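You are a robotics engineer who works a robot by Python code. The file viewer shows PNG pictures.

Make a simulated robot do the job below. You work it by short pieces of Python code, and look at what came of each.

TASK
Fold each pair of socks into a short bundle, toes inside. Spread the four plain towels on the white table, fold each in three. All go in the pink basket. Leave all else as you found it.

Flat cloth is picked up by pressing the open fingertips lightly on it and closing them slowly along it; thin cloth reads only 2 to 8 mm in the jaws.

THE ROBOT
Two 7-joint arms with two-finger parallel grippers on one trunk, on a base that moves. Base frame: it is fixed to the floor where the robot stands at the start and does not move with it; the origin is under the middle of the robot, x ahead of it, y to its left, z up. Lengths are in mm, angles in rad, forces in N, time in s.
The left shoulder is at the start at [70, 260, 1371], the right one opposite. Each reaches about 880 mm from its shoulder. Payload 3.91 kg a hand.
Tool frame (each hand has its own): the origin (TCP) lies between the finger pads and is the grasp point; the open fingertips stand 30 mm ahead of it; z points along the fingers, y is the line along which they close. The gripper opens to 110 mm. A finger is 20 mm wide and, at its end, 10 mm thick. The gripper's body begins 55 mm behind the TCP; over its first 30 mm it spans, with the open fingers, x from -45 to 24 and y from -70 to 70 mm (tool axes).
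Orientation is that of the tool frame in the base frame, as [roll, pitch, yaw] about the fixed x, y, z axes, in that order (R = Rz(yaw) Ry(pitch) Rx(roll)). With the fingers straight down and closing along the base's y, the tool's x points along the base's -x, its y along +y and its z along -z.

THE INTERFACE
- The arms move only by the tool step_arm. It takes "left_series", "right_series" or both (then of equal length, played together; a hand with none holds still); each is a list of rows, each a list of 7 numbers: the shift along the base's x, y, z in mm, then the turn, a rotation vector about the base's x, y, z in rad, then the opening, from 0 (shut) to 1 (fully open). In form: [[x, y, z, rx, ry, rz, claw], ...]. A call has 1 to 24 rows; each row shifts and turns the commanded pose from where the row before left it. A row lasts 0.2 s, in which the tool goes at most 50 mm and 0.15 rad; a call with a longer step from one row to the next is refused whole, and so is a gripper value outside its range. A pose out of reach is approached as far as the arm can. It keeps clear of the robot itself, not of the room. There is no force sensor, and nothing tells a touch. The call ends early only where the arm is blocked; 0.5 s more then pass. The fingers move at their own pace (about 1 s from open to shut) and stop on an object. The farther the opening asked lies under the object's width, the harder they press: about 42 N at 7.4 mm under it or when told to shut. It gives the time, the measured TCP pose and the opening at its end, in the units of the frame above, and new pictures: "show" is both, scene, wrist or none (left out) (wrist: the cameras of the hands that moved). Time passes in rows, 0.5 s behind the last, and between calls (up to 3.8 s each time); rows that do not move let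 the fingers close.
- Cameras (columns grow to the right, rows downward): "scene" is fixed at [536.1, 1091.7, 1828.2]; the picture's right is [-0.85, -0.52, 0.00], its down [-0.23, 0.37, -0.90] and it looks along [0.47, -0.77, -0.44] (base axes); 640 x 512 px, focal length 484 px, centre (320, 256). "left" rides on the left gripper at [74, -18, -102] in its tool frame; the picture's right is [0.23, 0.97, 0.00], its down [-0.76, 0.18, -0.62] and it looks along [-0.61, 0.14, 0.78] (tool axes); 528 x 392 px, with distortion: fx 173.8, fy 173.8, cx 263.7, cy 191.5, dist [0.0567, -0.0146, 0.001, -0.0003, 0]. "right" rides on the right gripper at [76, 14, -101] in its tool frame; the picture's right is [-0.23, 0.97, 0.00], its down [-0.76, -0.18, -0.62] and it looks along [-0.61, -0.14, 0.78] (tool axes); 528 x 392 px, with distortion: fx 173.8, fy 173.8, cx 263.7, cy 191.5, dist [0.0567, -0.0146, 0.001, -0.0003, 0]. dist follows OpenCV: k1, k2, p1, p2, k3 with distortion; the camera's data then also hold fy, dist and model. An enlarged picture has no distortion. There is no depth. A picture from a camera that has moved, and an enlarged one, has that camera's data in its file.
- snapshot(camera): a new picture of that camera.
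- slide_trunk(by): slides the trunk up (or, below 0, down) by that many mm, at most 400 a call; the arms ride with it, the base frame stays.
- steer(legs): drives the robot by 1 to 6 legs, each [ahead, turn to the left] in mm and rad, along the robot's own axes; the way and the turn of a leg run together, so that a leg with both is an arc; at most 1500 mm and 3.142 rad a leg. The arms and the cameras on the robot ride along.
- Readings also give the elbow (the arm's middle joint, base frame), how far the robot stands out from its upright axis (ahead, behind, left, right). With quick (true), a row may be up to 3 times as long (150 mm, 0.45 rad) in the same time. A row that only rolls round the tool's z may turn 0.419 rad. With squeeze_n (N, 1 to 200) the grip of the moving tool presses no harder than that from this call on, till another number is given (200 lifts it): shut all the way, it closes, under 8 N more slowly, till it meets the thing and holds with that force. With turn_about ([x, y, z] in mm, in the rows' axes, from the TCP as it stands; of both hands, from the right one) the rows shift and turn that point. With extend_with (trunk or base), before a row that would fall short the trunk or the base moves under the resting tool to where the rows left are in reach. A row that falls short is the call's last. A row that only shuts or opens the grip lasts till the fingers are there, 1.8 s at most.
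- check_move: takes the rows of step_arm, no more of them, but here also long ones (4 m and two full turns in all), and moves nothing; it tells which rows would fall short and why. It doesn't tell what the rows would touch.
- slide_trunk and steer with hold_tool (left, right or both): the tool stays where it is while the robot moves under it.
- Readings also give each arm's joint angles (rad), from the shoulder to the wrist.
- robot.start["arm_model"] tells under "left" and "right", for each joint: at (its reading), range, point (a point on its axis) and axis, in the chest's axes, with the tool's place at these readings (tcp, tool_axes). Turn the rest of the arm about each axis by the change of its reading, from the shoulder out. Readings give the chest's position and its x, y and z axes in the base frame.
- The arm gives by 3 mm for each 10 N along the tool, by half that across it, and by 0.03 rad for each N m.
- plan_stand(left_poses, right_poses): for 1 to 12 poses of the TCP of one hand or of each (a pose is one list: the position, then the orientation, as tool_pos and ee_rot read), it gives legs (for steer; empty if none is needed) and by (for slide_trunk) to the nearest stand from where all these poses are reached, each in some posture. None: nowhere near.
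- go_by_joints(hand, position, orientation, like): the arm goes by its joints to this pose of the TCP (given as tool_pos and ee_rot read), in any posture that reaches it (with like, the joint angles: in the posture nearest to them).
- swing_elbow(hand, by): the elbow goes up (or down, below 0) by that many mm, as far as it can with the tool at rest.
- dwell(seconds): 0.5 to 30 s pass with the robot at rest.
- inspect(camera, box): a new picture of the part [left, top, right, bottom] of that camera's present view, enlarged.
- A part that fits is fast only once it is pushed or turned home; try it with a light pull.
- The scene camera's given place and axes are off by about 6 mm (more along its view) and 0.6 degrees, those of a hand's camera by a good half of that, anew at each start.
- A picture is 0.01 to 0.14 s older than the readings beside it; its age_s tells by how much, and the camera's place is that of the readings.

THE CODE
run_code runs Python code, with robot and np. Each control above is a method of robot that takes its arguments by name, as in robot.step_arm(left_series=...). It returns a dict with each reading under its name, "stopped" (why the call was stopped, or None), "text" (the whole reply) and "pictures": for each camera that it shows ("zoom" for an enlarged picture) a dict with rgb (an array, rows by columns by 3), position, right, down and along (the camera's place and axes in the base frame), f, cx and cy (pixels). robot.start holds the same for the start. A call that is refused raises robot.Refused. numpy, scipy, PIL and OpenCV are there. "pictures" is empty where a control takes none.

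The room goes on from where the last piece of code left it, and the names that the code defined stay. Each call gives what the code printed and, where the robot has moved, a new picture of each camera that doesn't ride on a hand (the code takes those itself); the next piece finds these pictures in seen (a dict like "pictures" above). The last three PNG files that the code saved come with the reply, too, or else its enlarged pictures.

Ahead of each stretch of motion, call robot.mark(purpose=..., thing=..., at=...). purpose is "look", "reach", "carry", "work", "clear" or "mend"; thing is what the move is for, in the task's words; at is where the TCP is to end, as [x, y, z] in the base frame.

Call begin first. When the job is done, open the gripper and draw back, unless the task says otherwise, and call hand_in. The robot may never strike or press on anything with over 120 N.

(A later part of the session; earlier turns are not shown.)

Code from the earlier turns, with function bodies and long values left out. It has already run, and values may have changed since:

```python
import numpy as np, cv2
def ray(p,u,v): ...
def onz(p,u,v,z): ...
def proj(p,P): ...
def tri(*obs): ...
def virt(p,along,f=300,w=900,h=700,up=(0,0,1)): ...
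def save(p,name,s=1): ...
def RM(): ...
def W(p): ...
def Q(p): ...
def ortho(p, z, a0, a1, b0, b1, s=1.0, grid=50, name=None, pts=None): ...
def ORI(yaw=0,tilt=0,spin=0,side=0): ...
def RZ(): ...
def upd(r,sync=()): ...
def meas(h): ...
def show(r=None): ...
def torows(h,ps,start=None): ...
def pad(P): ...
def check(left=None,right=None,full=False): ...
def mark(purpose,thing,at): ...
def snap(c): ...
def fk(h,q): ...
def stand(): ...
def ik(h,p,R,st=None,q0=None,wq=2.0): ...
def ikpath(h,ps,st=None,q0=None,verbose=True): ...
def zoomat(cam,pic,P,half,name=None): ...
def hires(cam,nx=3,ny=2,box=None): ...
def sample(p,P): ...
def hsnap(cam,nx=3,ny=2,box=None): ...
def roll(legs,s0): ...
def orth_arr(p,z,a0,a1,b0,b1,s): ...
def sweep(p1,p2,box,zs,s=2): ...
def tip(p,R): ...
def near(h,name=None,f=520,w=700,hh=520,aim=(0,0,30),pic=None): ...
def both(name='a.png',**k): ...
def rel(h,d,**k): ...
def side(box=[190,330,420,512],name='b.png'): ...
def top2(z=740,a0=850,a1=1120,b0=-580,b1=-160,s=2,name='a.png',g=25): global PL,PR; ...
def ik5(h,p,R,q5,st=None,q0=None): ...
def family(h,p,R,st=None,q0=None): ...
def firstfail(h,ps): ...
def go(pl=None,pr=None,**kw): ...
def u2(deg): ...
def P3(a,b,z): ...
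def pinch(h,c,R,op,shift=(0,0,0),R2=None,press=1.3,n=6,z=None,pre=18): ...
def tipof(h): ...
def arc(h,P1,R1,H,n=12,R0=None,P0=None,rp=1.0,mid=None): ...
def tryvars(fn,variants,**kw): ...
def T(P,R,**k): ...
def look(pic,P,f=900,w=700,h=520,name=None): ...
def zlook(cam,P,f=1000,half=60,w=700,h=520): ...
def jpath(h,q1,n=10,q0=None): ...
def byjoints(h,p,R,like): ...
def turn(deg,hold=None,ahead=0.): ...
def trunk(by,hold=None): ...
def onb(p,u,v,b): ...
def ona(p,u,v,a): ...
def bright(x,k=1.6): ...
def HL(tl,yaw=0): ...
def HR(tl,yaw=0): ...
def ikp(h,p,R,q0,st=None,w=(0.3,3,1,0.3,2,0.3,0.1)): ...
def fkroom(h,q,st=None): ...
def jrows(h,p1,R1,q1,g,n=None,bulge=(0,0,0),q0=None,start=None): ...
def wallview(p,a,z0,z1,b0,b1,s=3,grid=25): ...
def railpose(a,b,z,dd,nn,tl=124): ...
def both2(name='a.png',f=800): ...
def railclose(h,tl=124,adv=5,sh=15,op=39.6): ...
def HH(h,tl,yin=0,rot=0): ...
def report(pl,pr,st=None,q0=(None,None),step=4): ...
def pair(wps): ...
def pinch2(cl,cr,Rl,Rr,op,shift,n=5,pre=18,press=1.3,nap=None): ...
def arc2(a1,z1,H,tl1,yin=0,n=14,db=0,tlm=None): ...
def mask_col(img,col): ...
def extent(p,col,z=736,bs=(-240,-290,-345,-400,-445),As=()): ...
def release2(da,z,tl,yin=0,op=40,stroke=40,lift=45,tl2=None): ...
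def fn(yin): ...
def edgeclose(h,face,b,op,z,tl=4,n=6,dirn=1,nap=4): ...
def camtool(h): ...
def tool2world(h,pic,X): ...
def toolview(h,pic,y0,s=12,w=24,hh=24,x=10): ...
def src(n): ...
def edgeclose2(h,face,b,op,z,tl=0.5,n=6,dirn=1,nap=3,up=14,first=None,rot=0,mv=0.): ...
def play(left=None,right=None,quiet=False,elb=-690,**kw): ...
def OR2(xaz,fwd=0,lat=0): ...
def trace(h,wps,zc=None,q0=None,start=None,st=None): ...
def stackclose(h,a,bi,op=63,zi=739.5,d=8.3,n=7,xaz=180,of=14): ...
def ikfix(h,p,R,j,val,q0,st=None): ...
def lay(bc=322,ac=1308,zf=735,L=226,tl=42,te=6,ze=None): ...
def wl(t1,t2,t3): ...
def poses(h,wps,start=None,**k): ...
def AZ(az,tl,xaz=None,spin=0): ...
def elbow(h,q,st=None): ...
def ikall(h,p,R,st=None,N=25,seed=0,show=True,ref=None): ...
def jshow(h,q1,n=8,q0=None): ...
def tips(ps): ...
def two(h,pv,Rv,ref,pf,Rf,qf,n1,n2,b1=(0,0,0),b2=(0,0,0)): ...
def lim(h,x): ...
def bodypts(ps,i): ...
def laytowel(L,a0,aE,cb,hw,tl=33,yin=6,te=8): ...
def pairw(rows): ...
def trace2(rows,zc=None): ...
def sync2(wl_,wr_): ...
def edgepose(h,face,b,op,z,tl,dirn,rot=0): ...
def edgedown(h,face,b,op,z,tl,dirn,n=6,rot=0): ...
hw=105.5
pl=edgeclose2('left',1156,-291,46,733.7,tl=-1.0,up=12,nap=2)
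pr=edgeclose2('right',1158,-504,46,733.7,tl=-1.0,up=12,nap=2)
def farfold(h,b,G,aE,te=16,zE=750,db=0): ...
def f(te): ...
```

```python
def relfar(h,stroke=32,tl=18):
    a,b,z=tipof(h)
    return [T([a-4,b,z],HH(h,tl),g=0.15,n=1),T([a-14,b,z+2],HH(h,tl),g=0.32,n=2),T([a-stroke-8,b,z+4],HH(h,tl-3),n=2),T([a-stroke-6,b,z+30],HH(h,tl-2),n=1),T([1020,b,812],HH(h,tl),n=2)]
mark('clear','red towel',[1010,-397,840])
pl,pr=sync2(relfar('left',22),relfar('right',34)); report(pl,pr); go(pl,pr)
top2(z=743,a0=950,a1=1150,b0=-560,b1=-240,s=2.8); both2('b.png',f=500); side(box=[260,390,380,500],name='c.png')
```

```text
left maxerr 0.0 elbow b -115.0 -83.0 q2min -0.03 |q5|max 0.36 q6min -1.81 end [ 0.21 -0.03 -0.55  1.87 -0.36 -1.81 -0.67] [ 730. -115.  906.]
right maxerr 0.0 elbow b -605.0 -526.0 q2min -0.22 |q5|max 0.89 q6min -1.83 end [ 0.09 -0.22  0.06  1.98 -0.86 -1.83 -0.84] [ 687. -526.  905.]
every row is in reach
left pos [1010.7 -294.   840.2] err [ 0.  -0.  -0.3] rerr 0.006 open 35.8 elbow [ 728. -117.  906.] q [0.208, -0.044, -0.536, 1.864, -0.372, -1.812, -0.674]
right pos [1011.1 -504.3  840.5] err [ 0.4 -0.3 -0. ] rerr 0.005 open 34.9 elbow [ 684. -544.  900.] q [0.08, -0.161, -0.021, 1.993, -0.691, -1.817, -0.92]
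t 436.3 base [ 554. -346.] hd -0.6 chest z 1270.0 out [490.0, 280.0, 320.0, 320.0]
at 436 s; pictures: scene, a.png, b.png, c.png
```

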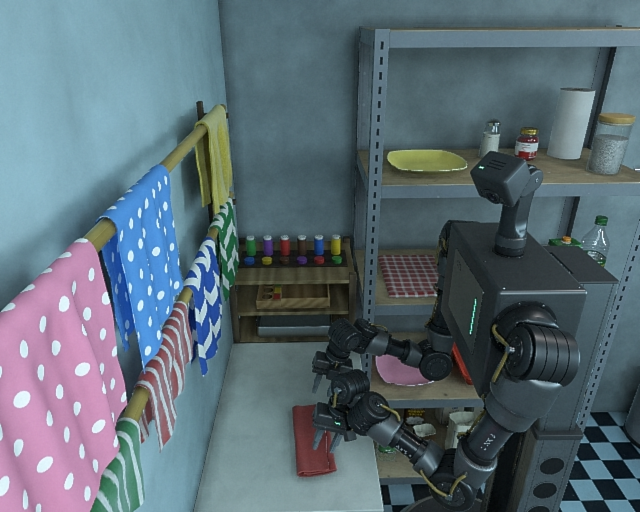

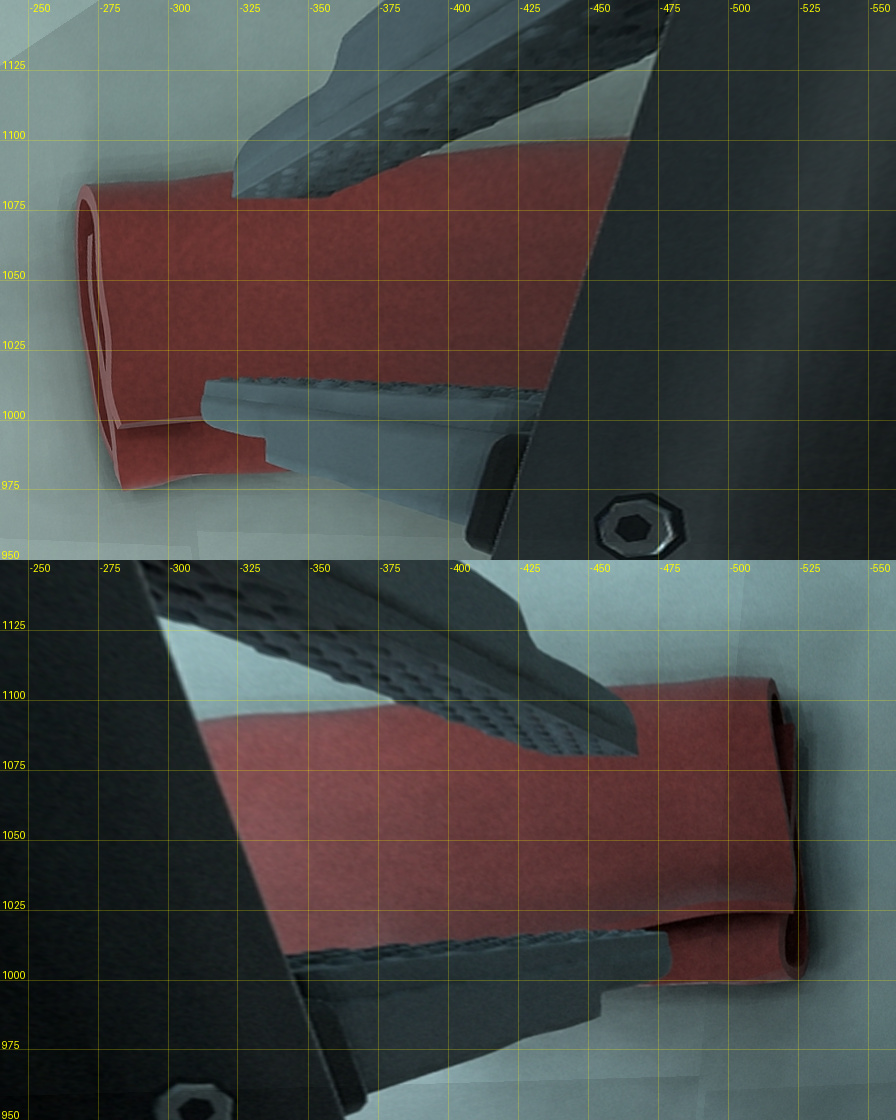

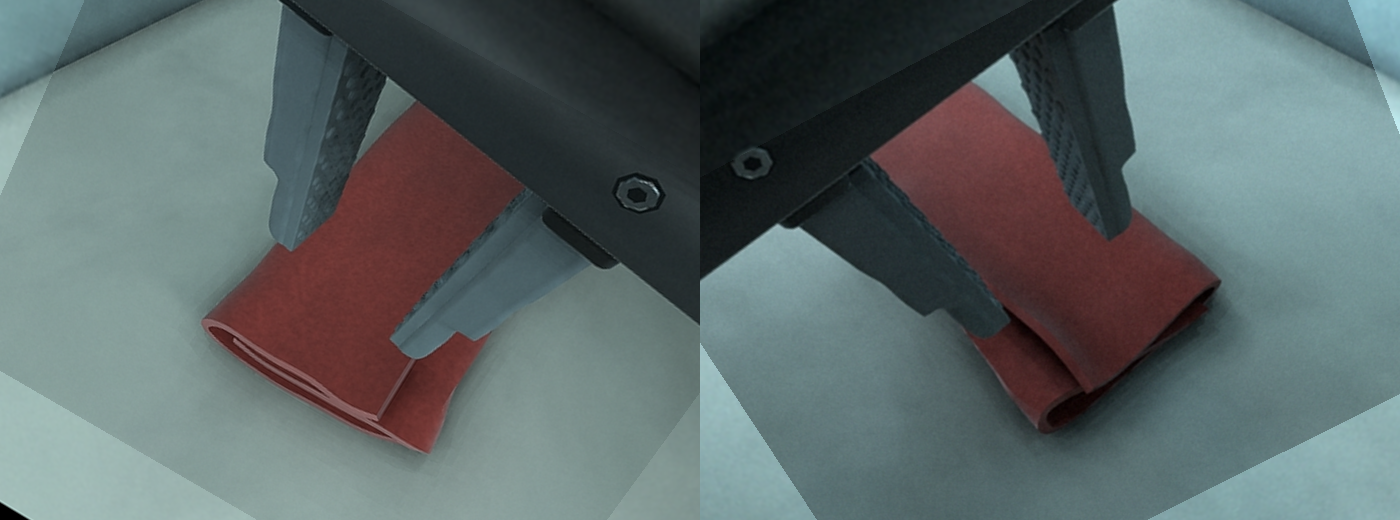

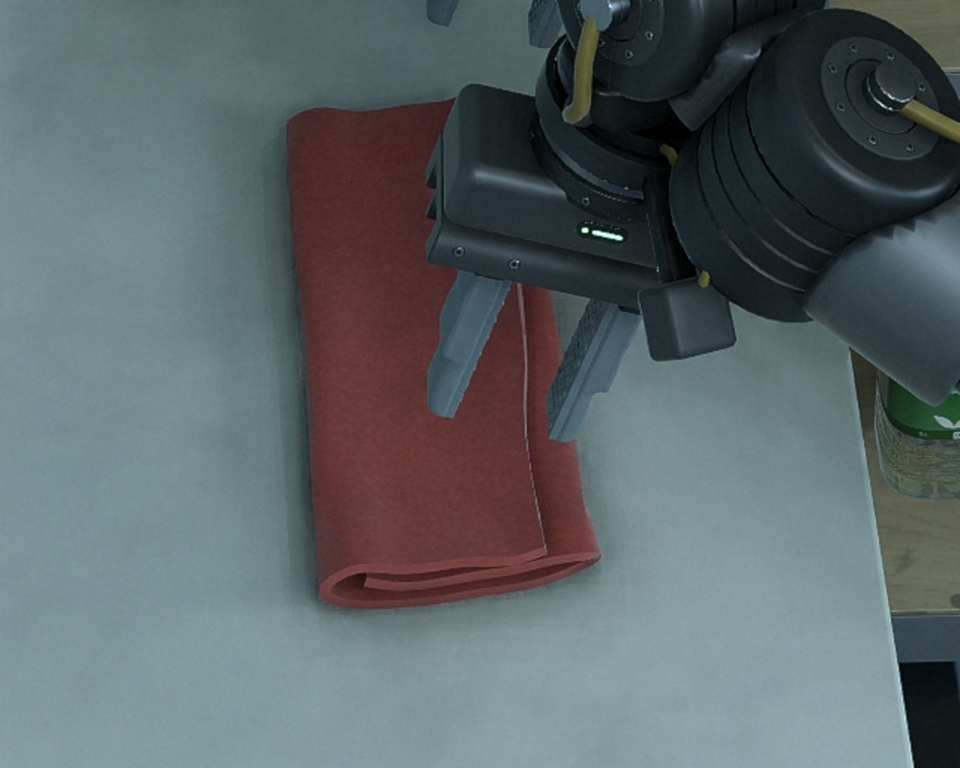

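```python
mark('reach','folded red towel',[1036,-312,770])
trunk(75)
def f(t0,zz):
    return poses('left',[T([1032,-290,zz],OR2(138,t0,-6),g=0.5,n=7),T([1036,-295.5,765],OR2(184,4,-8),g=63/110,n=7)]),None
tryvars(f,[(20,830),(26,825),(30,820)])
v=near('left','a.png',f=450,w=900,hh=700)
p=hsnap('left'); ortho(p,740,950,1130,-380,-220,4,25,name='b.png')
```

```text
left pos [1011.7 -294.2  914.2] err [0. 0. 0.] rerr 0.000 open 35.8 elbow [ 730. -117.  982.] q [0.209, -0.042, -0.539, 1.861, -0.368, -1.808, -0.674]
right pos [1011.7 -504.3  914.6] err [0. 0. 0.] rerr 0.000 open 34.9 elbow [ 684. -545.  975.] q [0.08, -0.159, -0.023, 1.991, -0.691, -1.815, -0.915]
t 437.8 base [ 554. -346.] hd -0.6 chest z 1345.1 out [500.0, 280.0, 320.0, 320.0]
variant (20, 830)
left pos [1032.9 -292.1  794.9] err [-1.  -0.8  0.3] rerr 0.004 open 62.7 elbow [ 745. -148.  990.] q [0.248, -0.152, -0.202, 1.361, -0.665, -1.525, 0.974]
right pos [1011.7 -504.2  915.3] err [-0.   0.1  0.7] rerr 0.002 open 34.9 elbow [ 684. -544.  975.] q [0.082, -0.161, -0.021, 1.993, -0.691, -1.817, -0.918]
t 442.1 base [ 554. -346.] hd -0.6 chest z 1344.7 out [520.0, 280.0, 320.0, 320.0]
at 442 s; pictures: scene, a.png, b.png
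```

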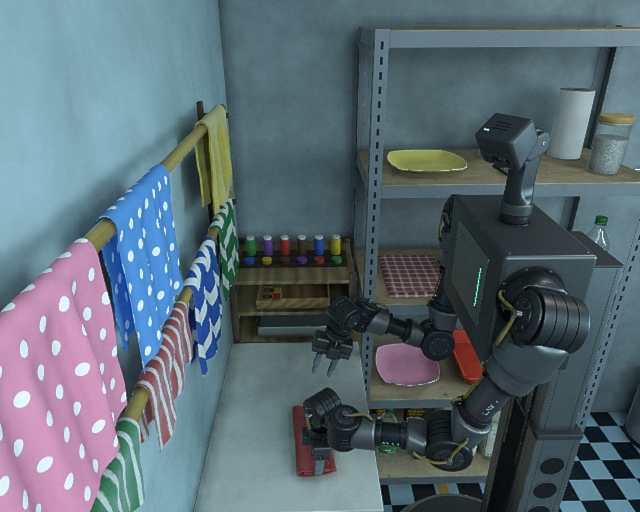

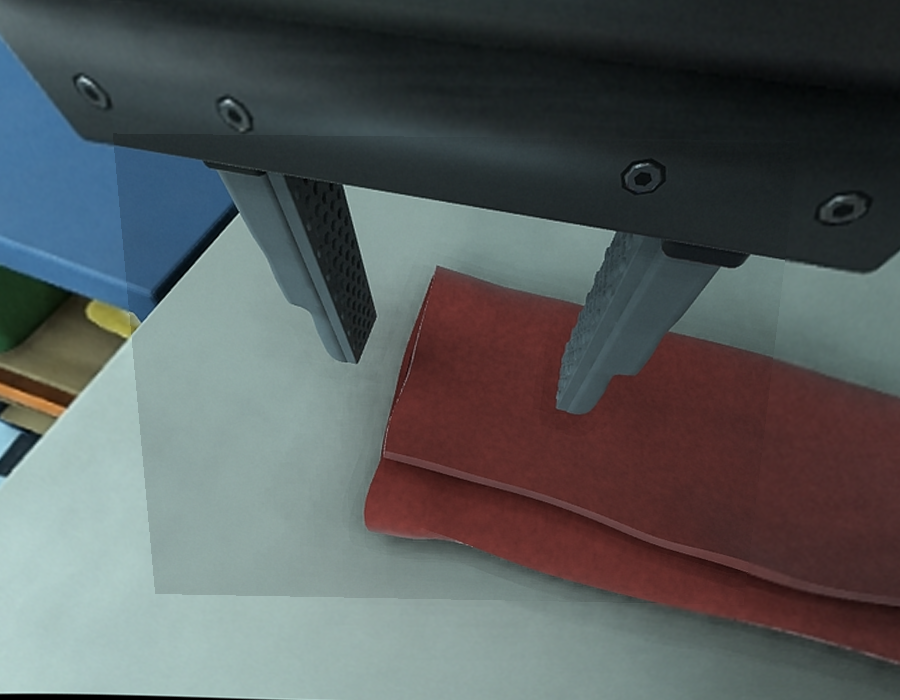

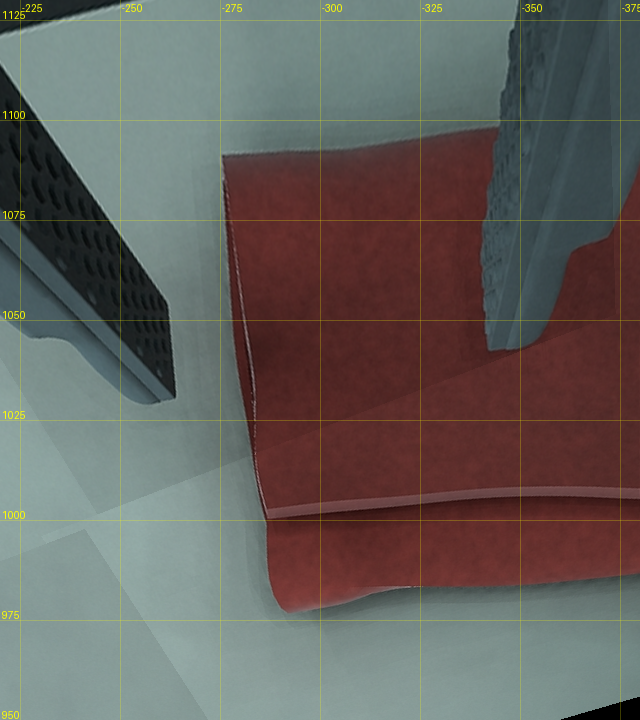

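```python
pl=stackclose('left',1037,-330,op=64,zi=739.8,d=8.6,xaz=184)
go(pl)
v=near('left','a.png',f=700,w=900,hh=700)
p=robot.inspect(camera='scene',box=[280,430,360,495])['pictures']['zoom']; save(p,'c.png',1.3)
```

```text
every row is in reach
left pos [1036.6 -313.6  771.8] err [0.  1.9 4.3] rerr 0.007 open 9.0 elbow [ 775. -150. 1003.] q [0.33, -0.162, -0.134, 1.136, -0.855, -1.375, 1.094]
right pos [1010.9 -503.7  915.5] err [-0.8  0.6  0.9] rerr 0.002 open 34.9 elbow [ 684. -545.  976.] q [0.08, -0.159, -0.023, 1.99, -0.691, -1.813, -0.915]
t 445.0 base [ 554. -346.] hd -0.6 chest z 1345.5 out [540.0, 280.0, 330.0, 320.0]
at 445 s; pictures: scene, a.png, c.png
```

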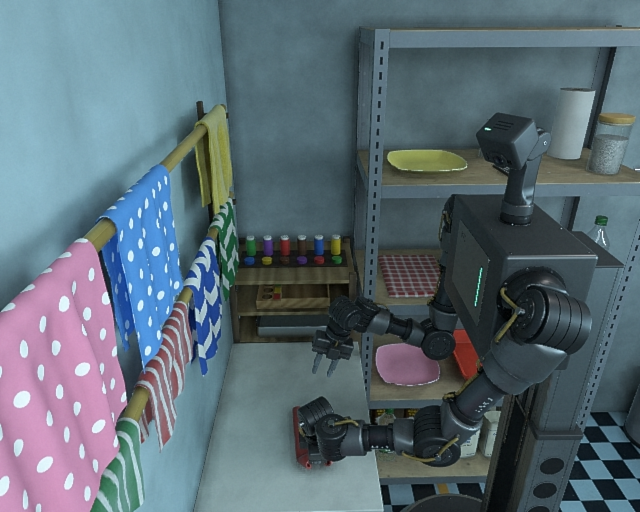

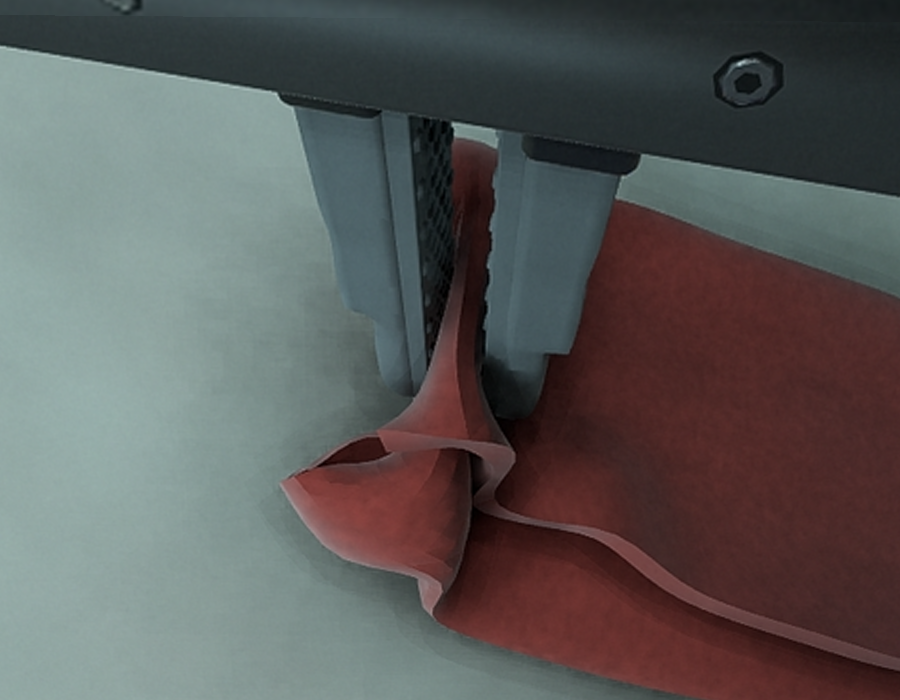

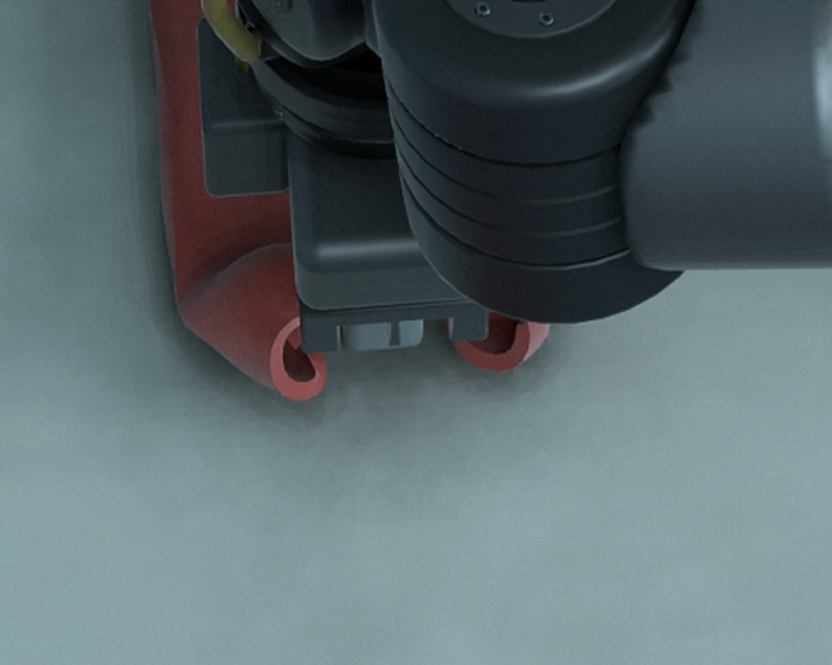

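```python
mark('carry','folded red towel',[1100,364,795])
def f(t):
    return poses('left',[T([1038,-324,775],OR2(182,t*0.3,-15),n=2),T([1050,-325,860],OR2(180,t,-16),n=3)]),None
tryvars(f,[(14,),(20,),(26,)])
v=near('left','a.png',f=450,w=900,hh=700)
p=robot.inspect(camera='scene',box=[260,380,385,500])['pictures']['zoom']; save(p,'c.png',1.3)
def carryw(b=364,var=0):
    (t1,l1,x1),(t2,l2,x2),(t3,l3,x3)=[((15,-20,175),(20,-20,180),(35,-5,220)),((32,-8,185),(48,0,200),(48,0,240)),((10,0,170),(15,0,170),(30,0,210))][var]
    return [T([1065,-300,955],OR2(x1,t1,l1),n=4),T([1110,-170,1055],OR2(x2,t2,l2),n=5),T([1200,90,1070],OR2(x3,t3,l3),n=7),T([1268,b,1070],OR2(270,44,0),n=8)]
for var in (0,1,2):
    pl=poses('left',carryw(364,var)); report(pl,None); idx=np.unique(np.round(np.linspace(0,len(pl)-1,24)).astype(int))
    print(len(pl),robot.check_move(left_series=torows('left',[pl[i] for i in idx]))['text'][:200])
```

```text
variant (14,)
left pos [1043.1 -317.   888.8] err [0.1 0.  0.8] rerr 0.009 open 9.0 elbow [ 916.  -17. 1112.] q [0.867, 0.26, -1.213, 1.592, -1.271, -0.763, 2.562]
right pos [1011.7 -504.3  915.3] err [0.  0.  0.7] rerr 0.002 open 34.9 elbow [ 684. -544.  975.] q [0.08, -0.161, -0.023, 1.991, -0.691, -1.817, -0.916]
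t 448.2 base [ 554. -346.] hd -0.6 chest z 1345.1 out [540.0, 280.0, 400.0, 330.0]
left maxerr 0.3 elbow b -6.0 239.0 q2min 0.29 |q5|max 1.44 q6min -0.74 end [ 1.45  0.86 -1.66  0.29 -0.7   0.49  2.84] [ 897.  179. 1310.]
24 every row is in reach
left maxerr 37.8 elbow b -17.0 213.0 q2min 0.27 |q5|max 1.44 q6min -1.24 end [ 1.22  0.79  0.31  0.15 -0.72 -0.77  1.42] [ 882.  189. 1284.]
24 left hand would fall short: row 3, 4, 5, 6, 7, 8, 9 (row 3: joint 5, 7 at its end (1 is at the shoulder); short by 11.0 mm and 0.035 rad; another posture of the arm reaches the last pose; with extend_
left maxerr 0.1 elbow b -70.0 240.0 q2min 0.13 |q5|max 1.44 q6min -0.74 end [ 1.46  0.89 -1.72  0.37 -0.66  0.48  2.91] [ 889.  187. 1312.]
24 every row is in reach
at 448 s; pictures: scene, a.png, c.png
```

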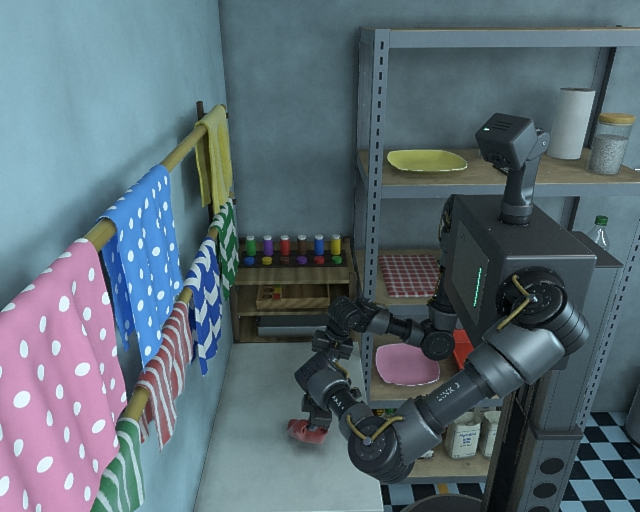

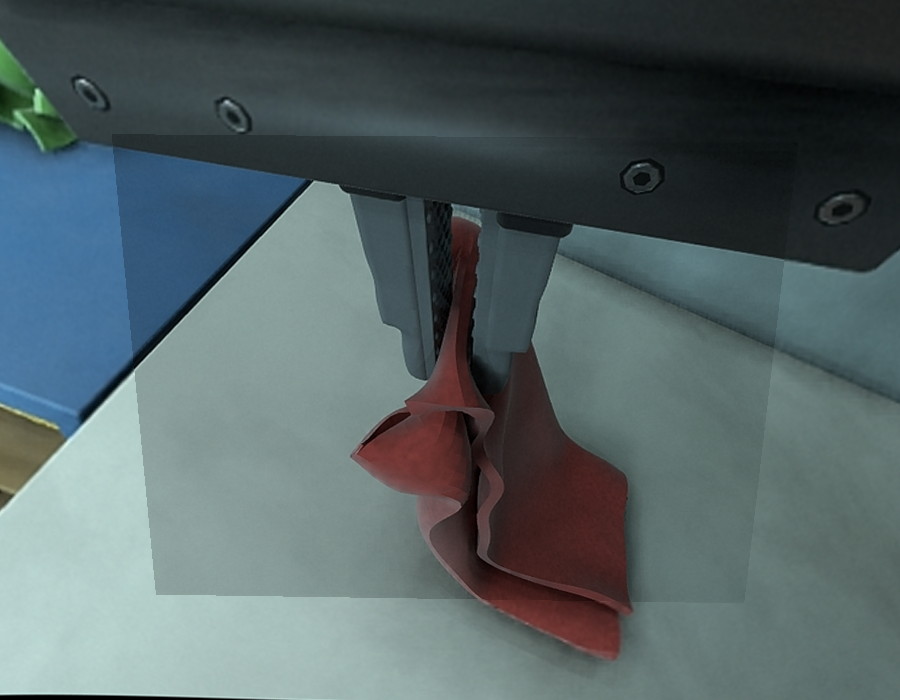

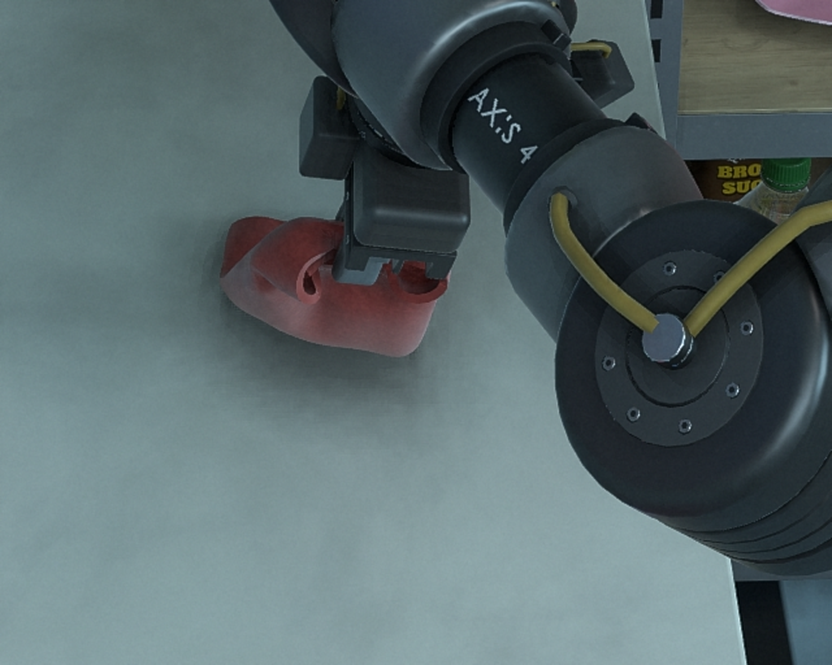

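```python
w=carryw(356,0); w[-1]=T([1262,356,1080],OR2(270,50,0),n=8)
go(poses('left',w))
v=zlook('left',P3(1270,356,880),f=600,half=80,w=900,h=700); save(v,'a.png')
```

```text
every row is in reach
left pos [1238.2  354.6 1099.5] err [-0.8 -1.4  0.2] rerr 0.006 open 7.7 elbow [ 836.  225. 1282.] q [1.206, 1.028, -0.997, 0.653, -0.798, 0.101, 2.621]
right pos [1011.9 -504.   915.1] err [0.2 0.3 0.5] rerr 0.002 open 34.9 elbow [ 684. -544.  975.] q [0.082, -0.162, -0.021, 1.995, -0.691, -1.819, -0.918]
t 453.7 base [ 554. -346.] hd -0.6 chest z 1344.1 out [710.0, 280.0, 750.0, 320.0]
at 454 s; pictures: scene, a.png
```

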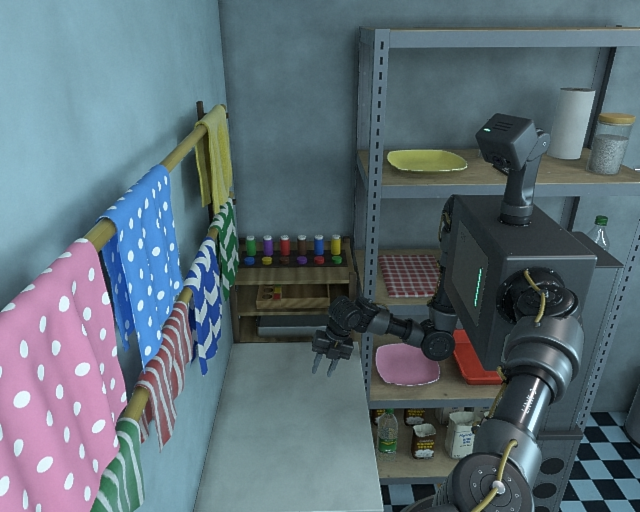

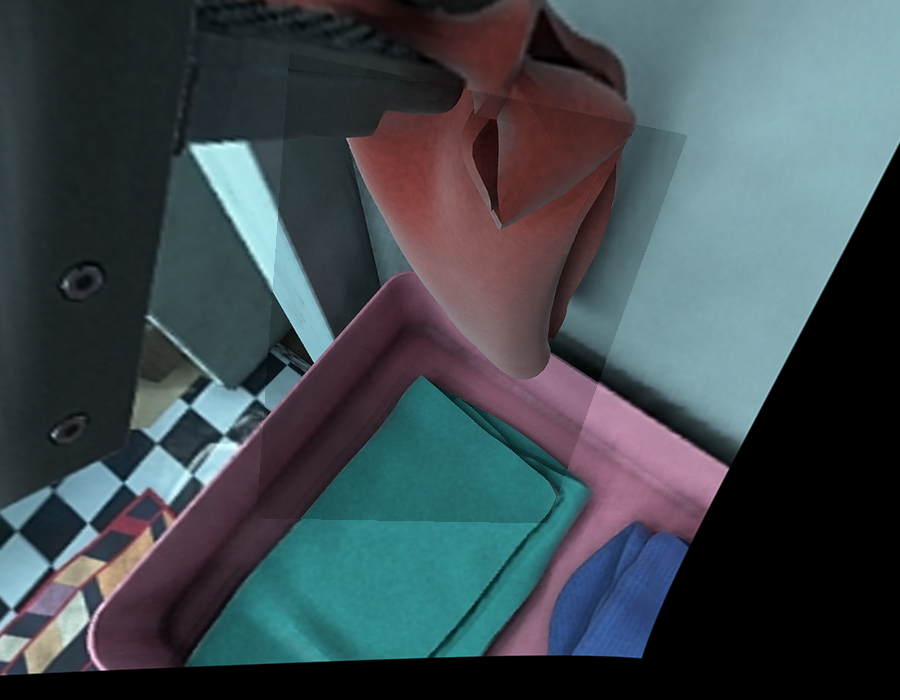

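```python
v=zlook('left',P3(1270,356,880),f=600,half=80,w=900,h=700); save(v,'a.png')
for z in (890,870,850): print([Q(onz(v,u,w_,z)).round() for u,w_ in((530,378),(555,335),(440,305))])
```

```text
[array([1279.,  311.,  890.]), array([1307.,  314.,  890.]), array([1284.,  374.,  890.])]
[array([1286.,  314.,  870.]), array([1316.,  317.,  870.]), array([1292.,  380.,  870.])]
[array([1294.,  316.,  850.]), array([1326.,  319.,  850.]), array([1300.,  386.,  850.])]
at 457 s; pictures: a.png
```

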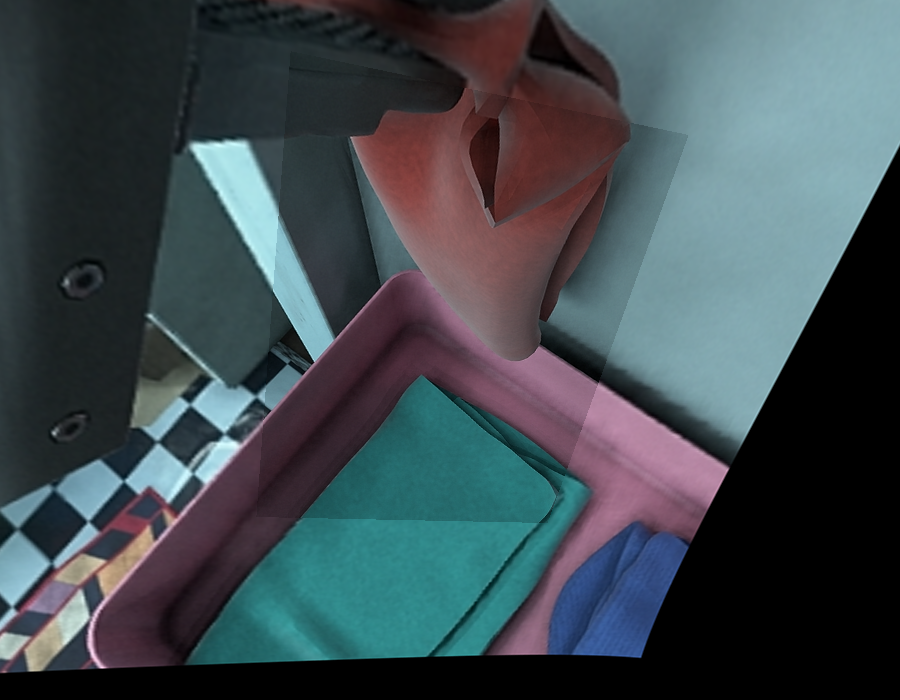

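```python
go(poses('left',[T([1248,358,1075],OR2(270,49,0),n=2)]))
trunk(-88)
def lay(bc,ac=1307,zf=750,L=208,tl=48,te=7):
    w=[T([ac-37,bc,zf+L+22],OR2(270,tl,0),n=2)]
    for ang,t,n in((78,tl,1),(66,tl-3,2),(48,tl-10,3),(28,tl-21,2),(12,(tl-21+te)/2,2)):
        w.append(T([ac-L*np.cos(np.radians(ang)),bc,zf+2+(L+(8 if ang>60 else 0))*np.sin(np.radians(ang))],OR2(270,t,0),n=n))
    w.append(T([ac+4-L,bc,zf+19],OR2(270,te,0),n=2))
    return w
w=lay(360); pl=poses('left',w); report(pl,None); check(pl,None)
v=zlook('left',P3(1270,356,800),f=600,half=80,w=900,h=700); save(v,'a.png')
```

```text
every row is in reach
left pos [1224.2  356.5 1095.3] err [-1.1 -1.5  0.6] rerr 0.005 open 7.7 elbow [ 823.  234. 1280.] q [1.171, 1.065, -0.972, 0.714, -0.817, 0.087, 2.648]
right pos [1011.8 -503.8  915.3] err [0.  0.4 0.7] rerr 0.002 open 34.9 elbow [ 684. -543.  975.] q [0.082, -0.162, -0.021, 1.995, -0.691, -1.819, -0.918]
t 457.9 base [ 554. -346.] hd -0.6 chest z 1344.1 out [700.0, 280.0, 760.0, 320.0]
left pos [1223.8  357.1 1008.5] err [0. 0. 0.] rerr 0.000 open 7.7 elbow [ 822.  234. 1196.] q [1.192, 1.072, -1.035, 0.721, -0.792, 0.113, 2.681]
right pos [1011.5 -504.4  828.3] err [0. 0. 0.] rerr 0.000 open 34.9 elbow [ 685. -544.  887.] q [0.082, -0.161, -0.023, 1.995, -0.686, -1.817, -0.922]
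t 459.7 base [ 554. -346.] hd -0.6 chest z 1257.1 out [700.0, 280.0, 760.0, 320.0]
left maxerr 15.4 elbow b 148.0 255.0 q2min 0.74 |q5|max 0.96 q6min 0.1 end [ 1.16  0.74 -2.06  0.17 -0.82  0.66  2.97] [ 895.  148. 1125.]
every row is in reach
at 461 s; pictures: scene, a.png
```

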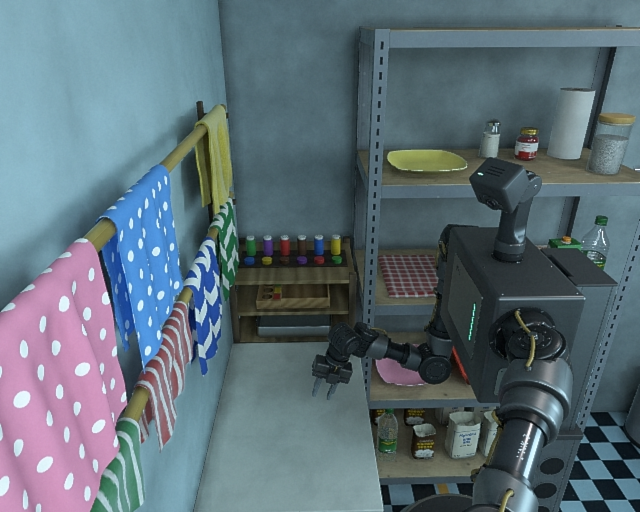

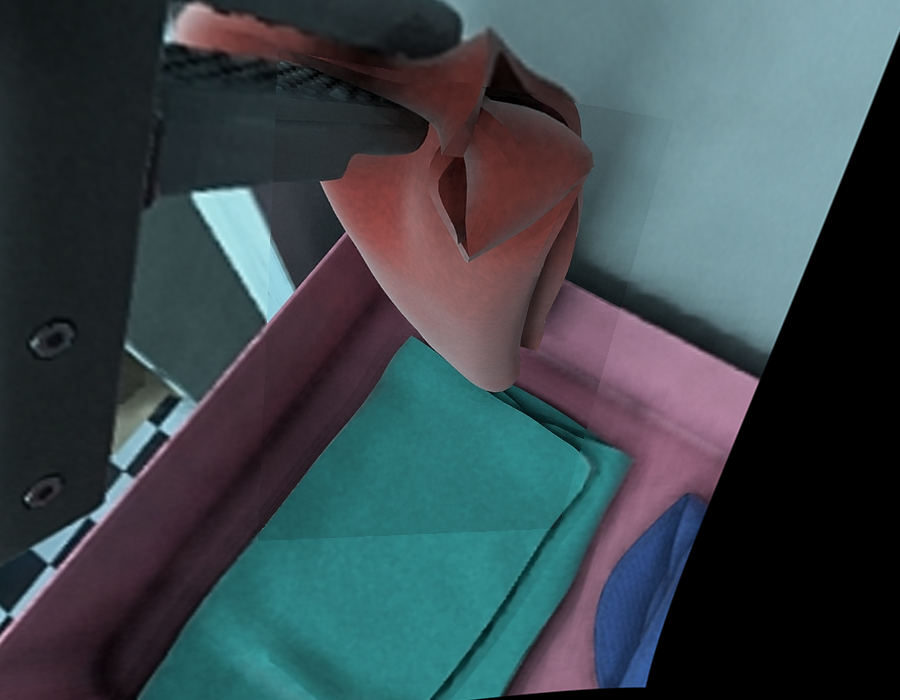

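```python
go(poses('left',w[:-1]))
p=hsnap('left'); ortho(p,760,1000,1345,200,460,2.4,25,name='a.png')
v=look(p,P3(1180,360,760),f=380,w=900,h=700); save(v,'b.png')
```

```text
every row is in reach
left pos [1096.   360.3  823.1] err [ 1.3  0.3 -0.8] rerr 0.005 open 7.4 elbow [ 870.  184. 1149.] q [1.131, 0.869, -1.407, 0.258, -1.004, 0.258, 2.571]
right pos [1011.7 -504.4  827.6] err [ 0.2 -0.  -0.7] rerr 0.000 open 34.9 elbow [ 684. -545.  888.] q [0.08, -0.157, -0.023, 1.991, -0.688, -1.815, -0.918]
t 464.4 base [ 554. -346.] hd -0.6 chest z 1257.5 out [580.0, 280.0, 760.0, 320.0]
at 464 s; pictures: scene, a.png, b.png
```

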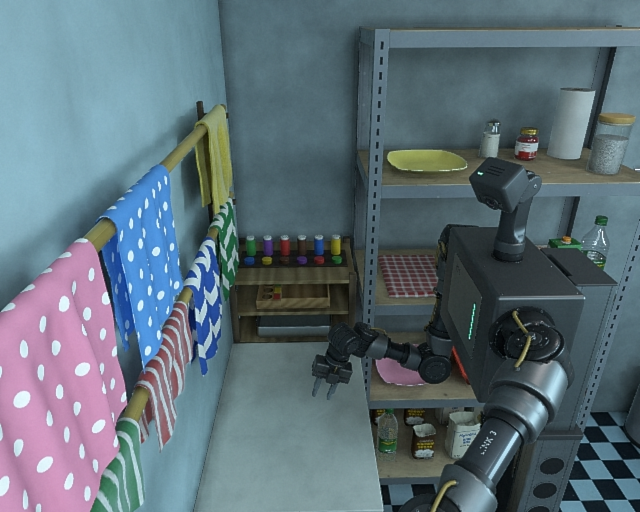

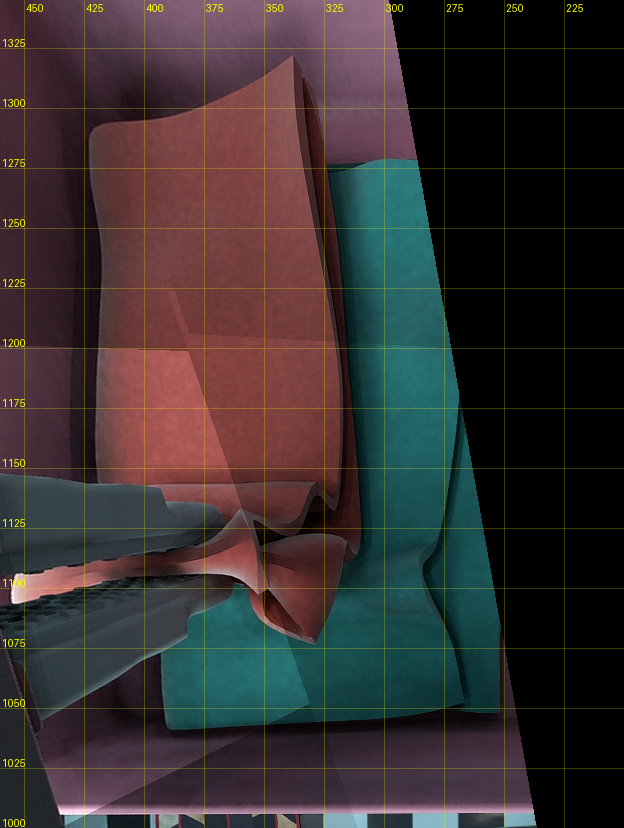

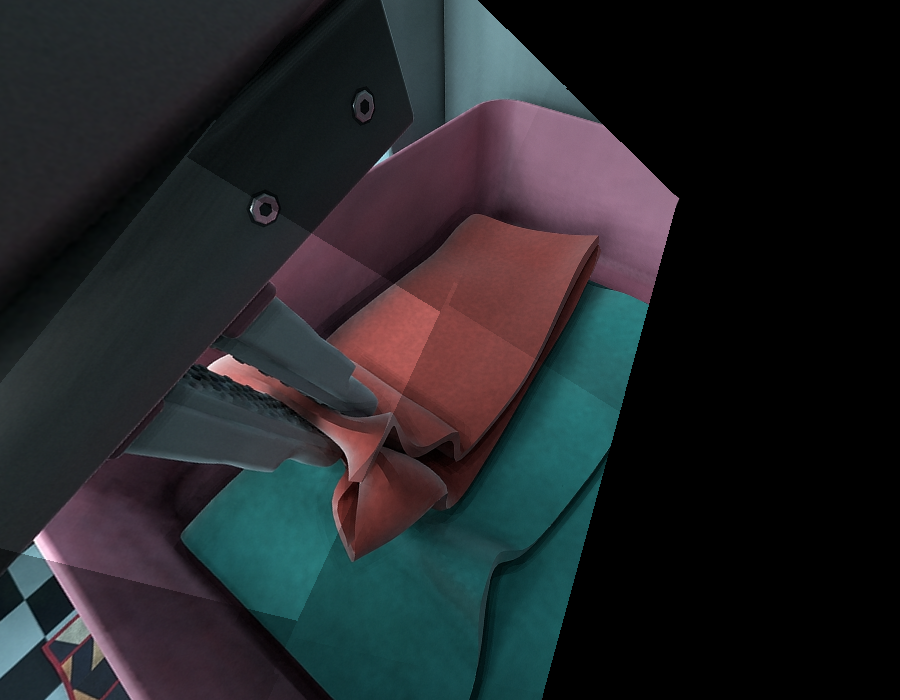

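```python
def f(t):
    return poses('left',[T([1092,360,778],OR2(270,t+4,0),n=1),T([1087,360,768],OR2(270,t,0),n=1),T([1084,360,768],OR2(270,t,0),g=0.2,n=1),T([1078,360,769],OR2(270,t,0),g=0.34,n=2),T([1076,360,785],OR2(270,t,0),n=2),T([1088,355,845],OR2(270,t+6,0),n=2),T([1110,320,900],OR2(270,t+13,0),g=0.42,n=2)]),None
tryvars(f,[(7,),(9,),(11,)])
p=hsnap('left'); ortho(p,758,1000,1345,140,460,2.4,25,name='a.png')
v=look(p,P3(1170,345,755),f=480,w=900,h=700); save(v,'b.png')
```

```text
(7,) left hand would fall short: row 2 (row 2: joint 7 at its end (1 is at the shoulder); short by 8.0 mm and 0.052 rad; another posture of the arm reaches the last pose; with extend_with the robot looks f
(9,) left hand would fall short: row 2 (row 2: joint 7 at its end (1 is at the shoulder); short by 3.0 mm and 0.017 rad; another posture of the arm reaches the last pose; with extend_with the robot looks f
variant (11,)
left pos [1099.3  319.7  927. ] err [ 1.5 -0.3 -0.4] rerr 0.004 open 46.1 elbow [ 766.  264. 1206.] q [1.164, 1.25, -1.281, 1.148, -1.018, -0.024, 3.0]
right pos [1011.7 -504.4  827.7] err [ 0.2 -0.  -0.6] rerr 0.000 open 34.9 elbow [ 685. -544.  887.] q [0.082, -0.161, -0.021, 1.995, -0.686, -1.819, -0.922]
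t 467.1 base [ 554. -346.] hd -0.6 chest z 1256.5 out [580.0, 280.0, 720.0, 320.0]
at 467 s; pictures: scene, a.png, b.png
```

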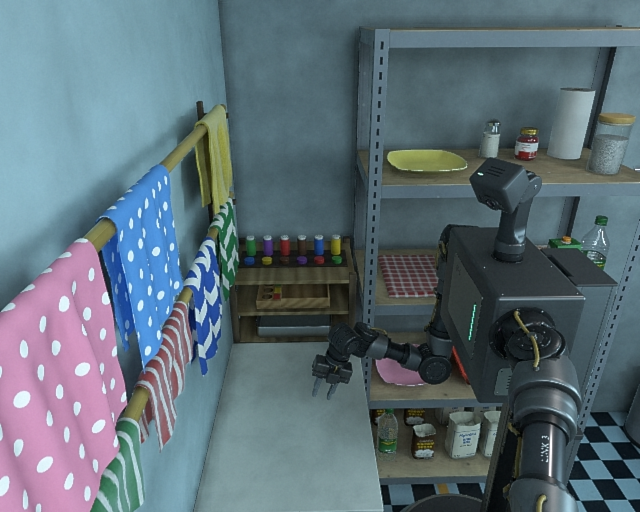

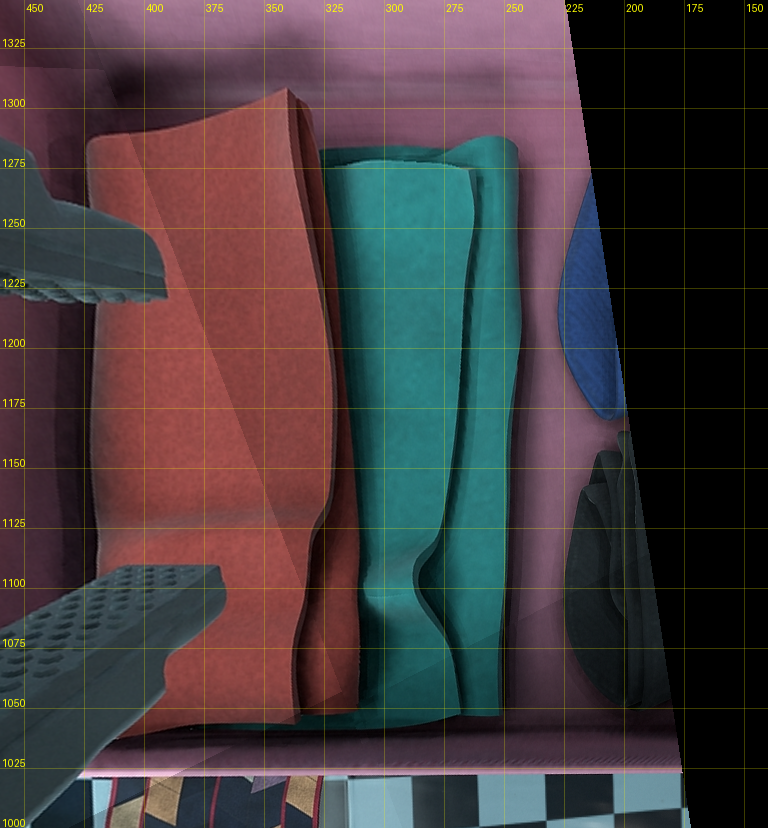

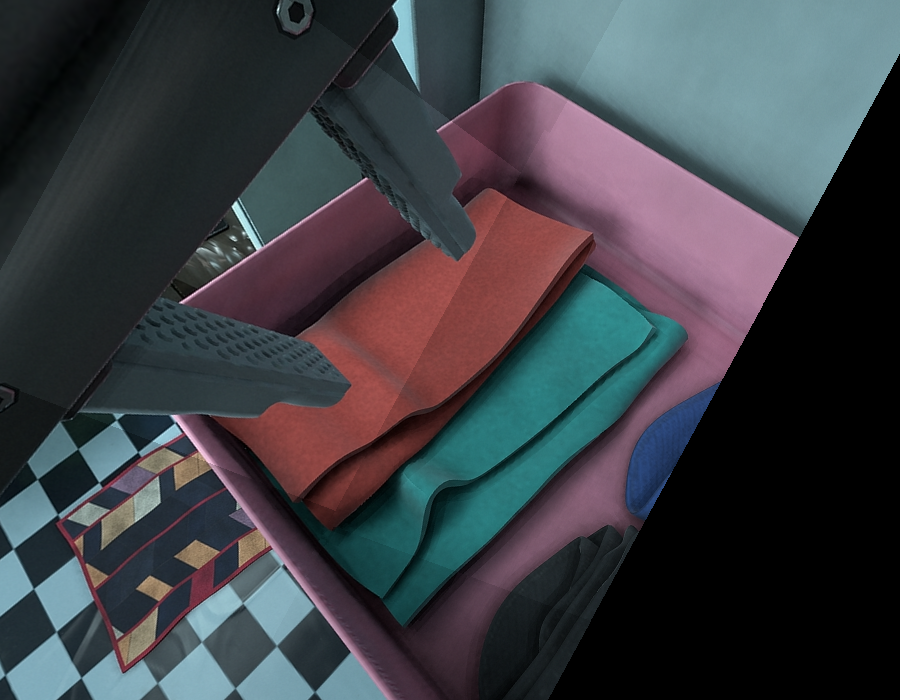

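```python
v=zlook('left',P3(1275,345,765),f=1800,half=40,w=1000,h=760); save(v,'b.png'); VR1=v
```

```text
at 467 s; pictures: b.png
```

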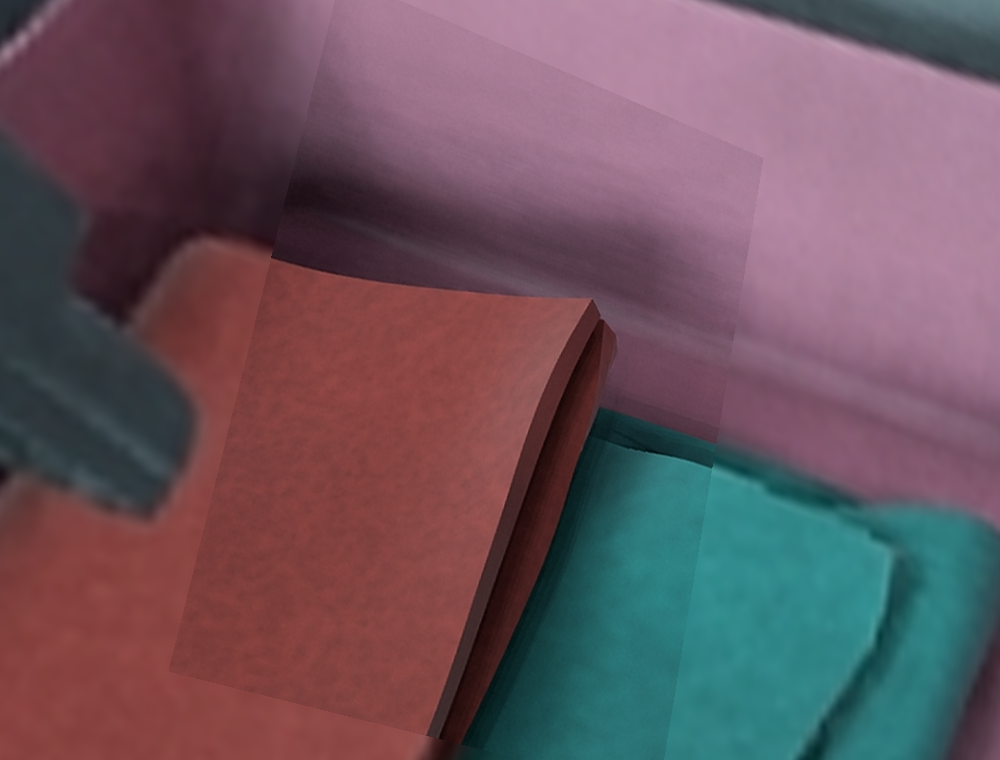

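```python
Rg=OR2(258,14,0); pg=tip(P3(1165,-15,845),Rg)
s=ikall('left',pg,Rg,N=10,ref=[.6,.1,.2,1.3,-.3,-1.5,1.4]); qg=min(s,key=lambda q:np.abs(q-np.array([.6,.1,.2,1.3,-.3,-1.5,1.4])).sum()); jshow('left',qg,6)
```

```text
[ 0.48  0.07  0.11  1.59  0.14 -1.83  1.12] [829. -58. 937.]
     [ 0.5   0.01  0.27  1.58 -0.25 -1.84  1.35] [833. -76. 938.]
     [ 1.18  0.71 -1.3   1.42 -1.33 -0.44 -2.74] [ 915.  136. 1147.]
   [1114.  318.  900.] [ 0.4   0.   -0.92] wrist [1025.  317. 1101.] elb [ 768.  263. 1200.]
   [1236.  218.  923.] [ 0.6   0.04 -0.8 ] wrist [1103.  208. 1098.] elb [ 823.  227. 1165.]
   [1310.  123.  957.] [ 0.75  0.07 -0.66] wrist [1146.  107. 1102.] elb [ 860.  179. 1116.]
   [1336.   61.  981.] [ 0.79  0.14 -0.59] wrist [1161.   30. 1111.] elb [ 879.  123. 1064.]
   [1319.   35.  971.] [ 0.73  0.21 -0.65] wrist [1158.  -12. 1114.] elb [ 880.   60. 1014.]
   [1261.   19.  920.] [ 0.54  0.19 -0.82] wrist [1142.  -23. 1100.] elb [864.  -7. 971.]
   [1165.  -15.  845.] [ 0.24  0.   -0.97] wrist [1112.  -15. 1058.] elb [833. -76. 938.]
at 467 s; pictures: none, as the robot has not moved
```

```python
mark('reach','green towel',[1210,-25,765])
def f(t,l,z):
    return poses('left',[T([1130,170,905],OR2(235,t+4,l/2),n=5),T([1185,-25,z],OR2(182,t,l),g=0.42,n=7)]),None
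for v in [(12,-5,835),(16,0,835)]: report(*f(*v))
tryvars(f,[(12,-5,835),(16,0,835),(16,-10,835)])
PG1=hsnap('left'); ortho(PG1,737,1130,1345,-80,130,4,25,name='a.png')
v=zlook('left',P3(1225,10,745),f=900,half=70,w=1000,h=760); save(v,'b.png'); VG1=v
```

```text
left maxerr 0.0 elbow b 125.0 263.0 q2min 0.67 |q5|max 1.23 q6min -0.22 end [ 1.3   0.67 -1.53  1.29 -1.16 -0.21  2.18] [ 932.  125. 1172.]
left maxerr 0.0 elbow b 126.0 264.0 q2min 0.68 |q5|max 1.18 q6min -0.37 end [ 1.27  0.68 -1.52  1.38 -1.16 -0.37  2.23] [ 929.  126. 1167.]
variant (12, -5, 835)
left pos [1179.6  -22.8  863.2] err [ 0.9 -0.4 -1. ] rerr 0.006 open 46.1 elbow [ 933.  122. 1176.] q [1.307, 0.661, -1.564, 1.279, -1.14, -0.201, 2.176]
right pos [1011.7 -504.5  827.6] err [ 0.2 -0.1 -0.7] rerr 0.000 open 34.9 elbow [ 684. -545.  888.] q [0.08, -0.157, -0.024, 1.991, -0.688, -1.813, -0.918]
t 469.9 base [ 554. -346.] hd -0.6 chest z 1257.8 out [660.0, 280.0, 540.0, 320.0]
at 470 s; pictures: scene, a.png, b.png
```

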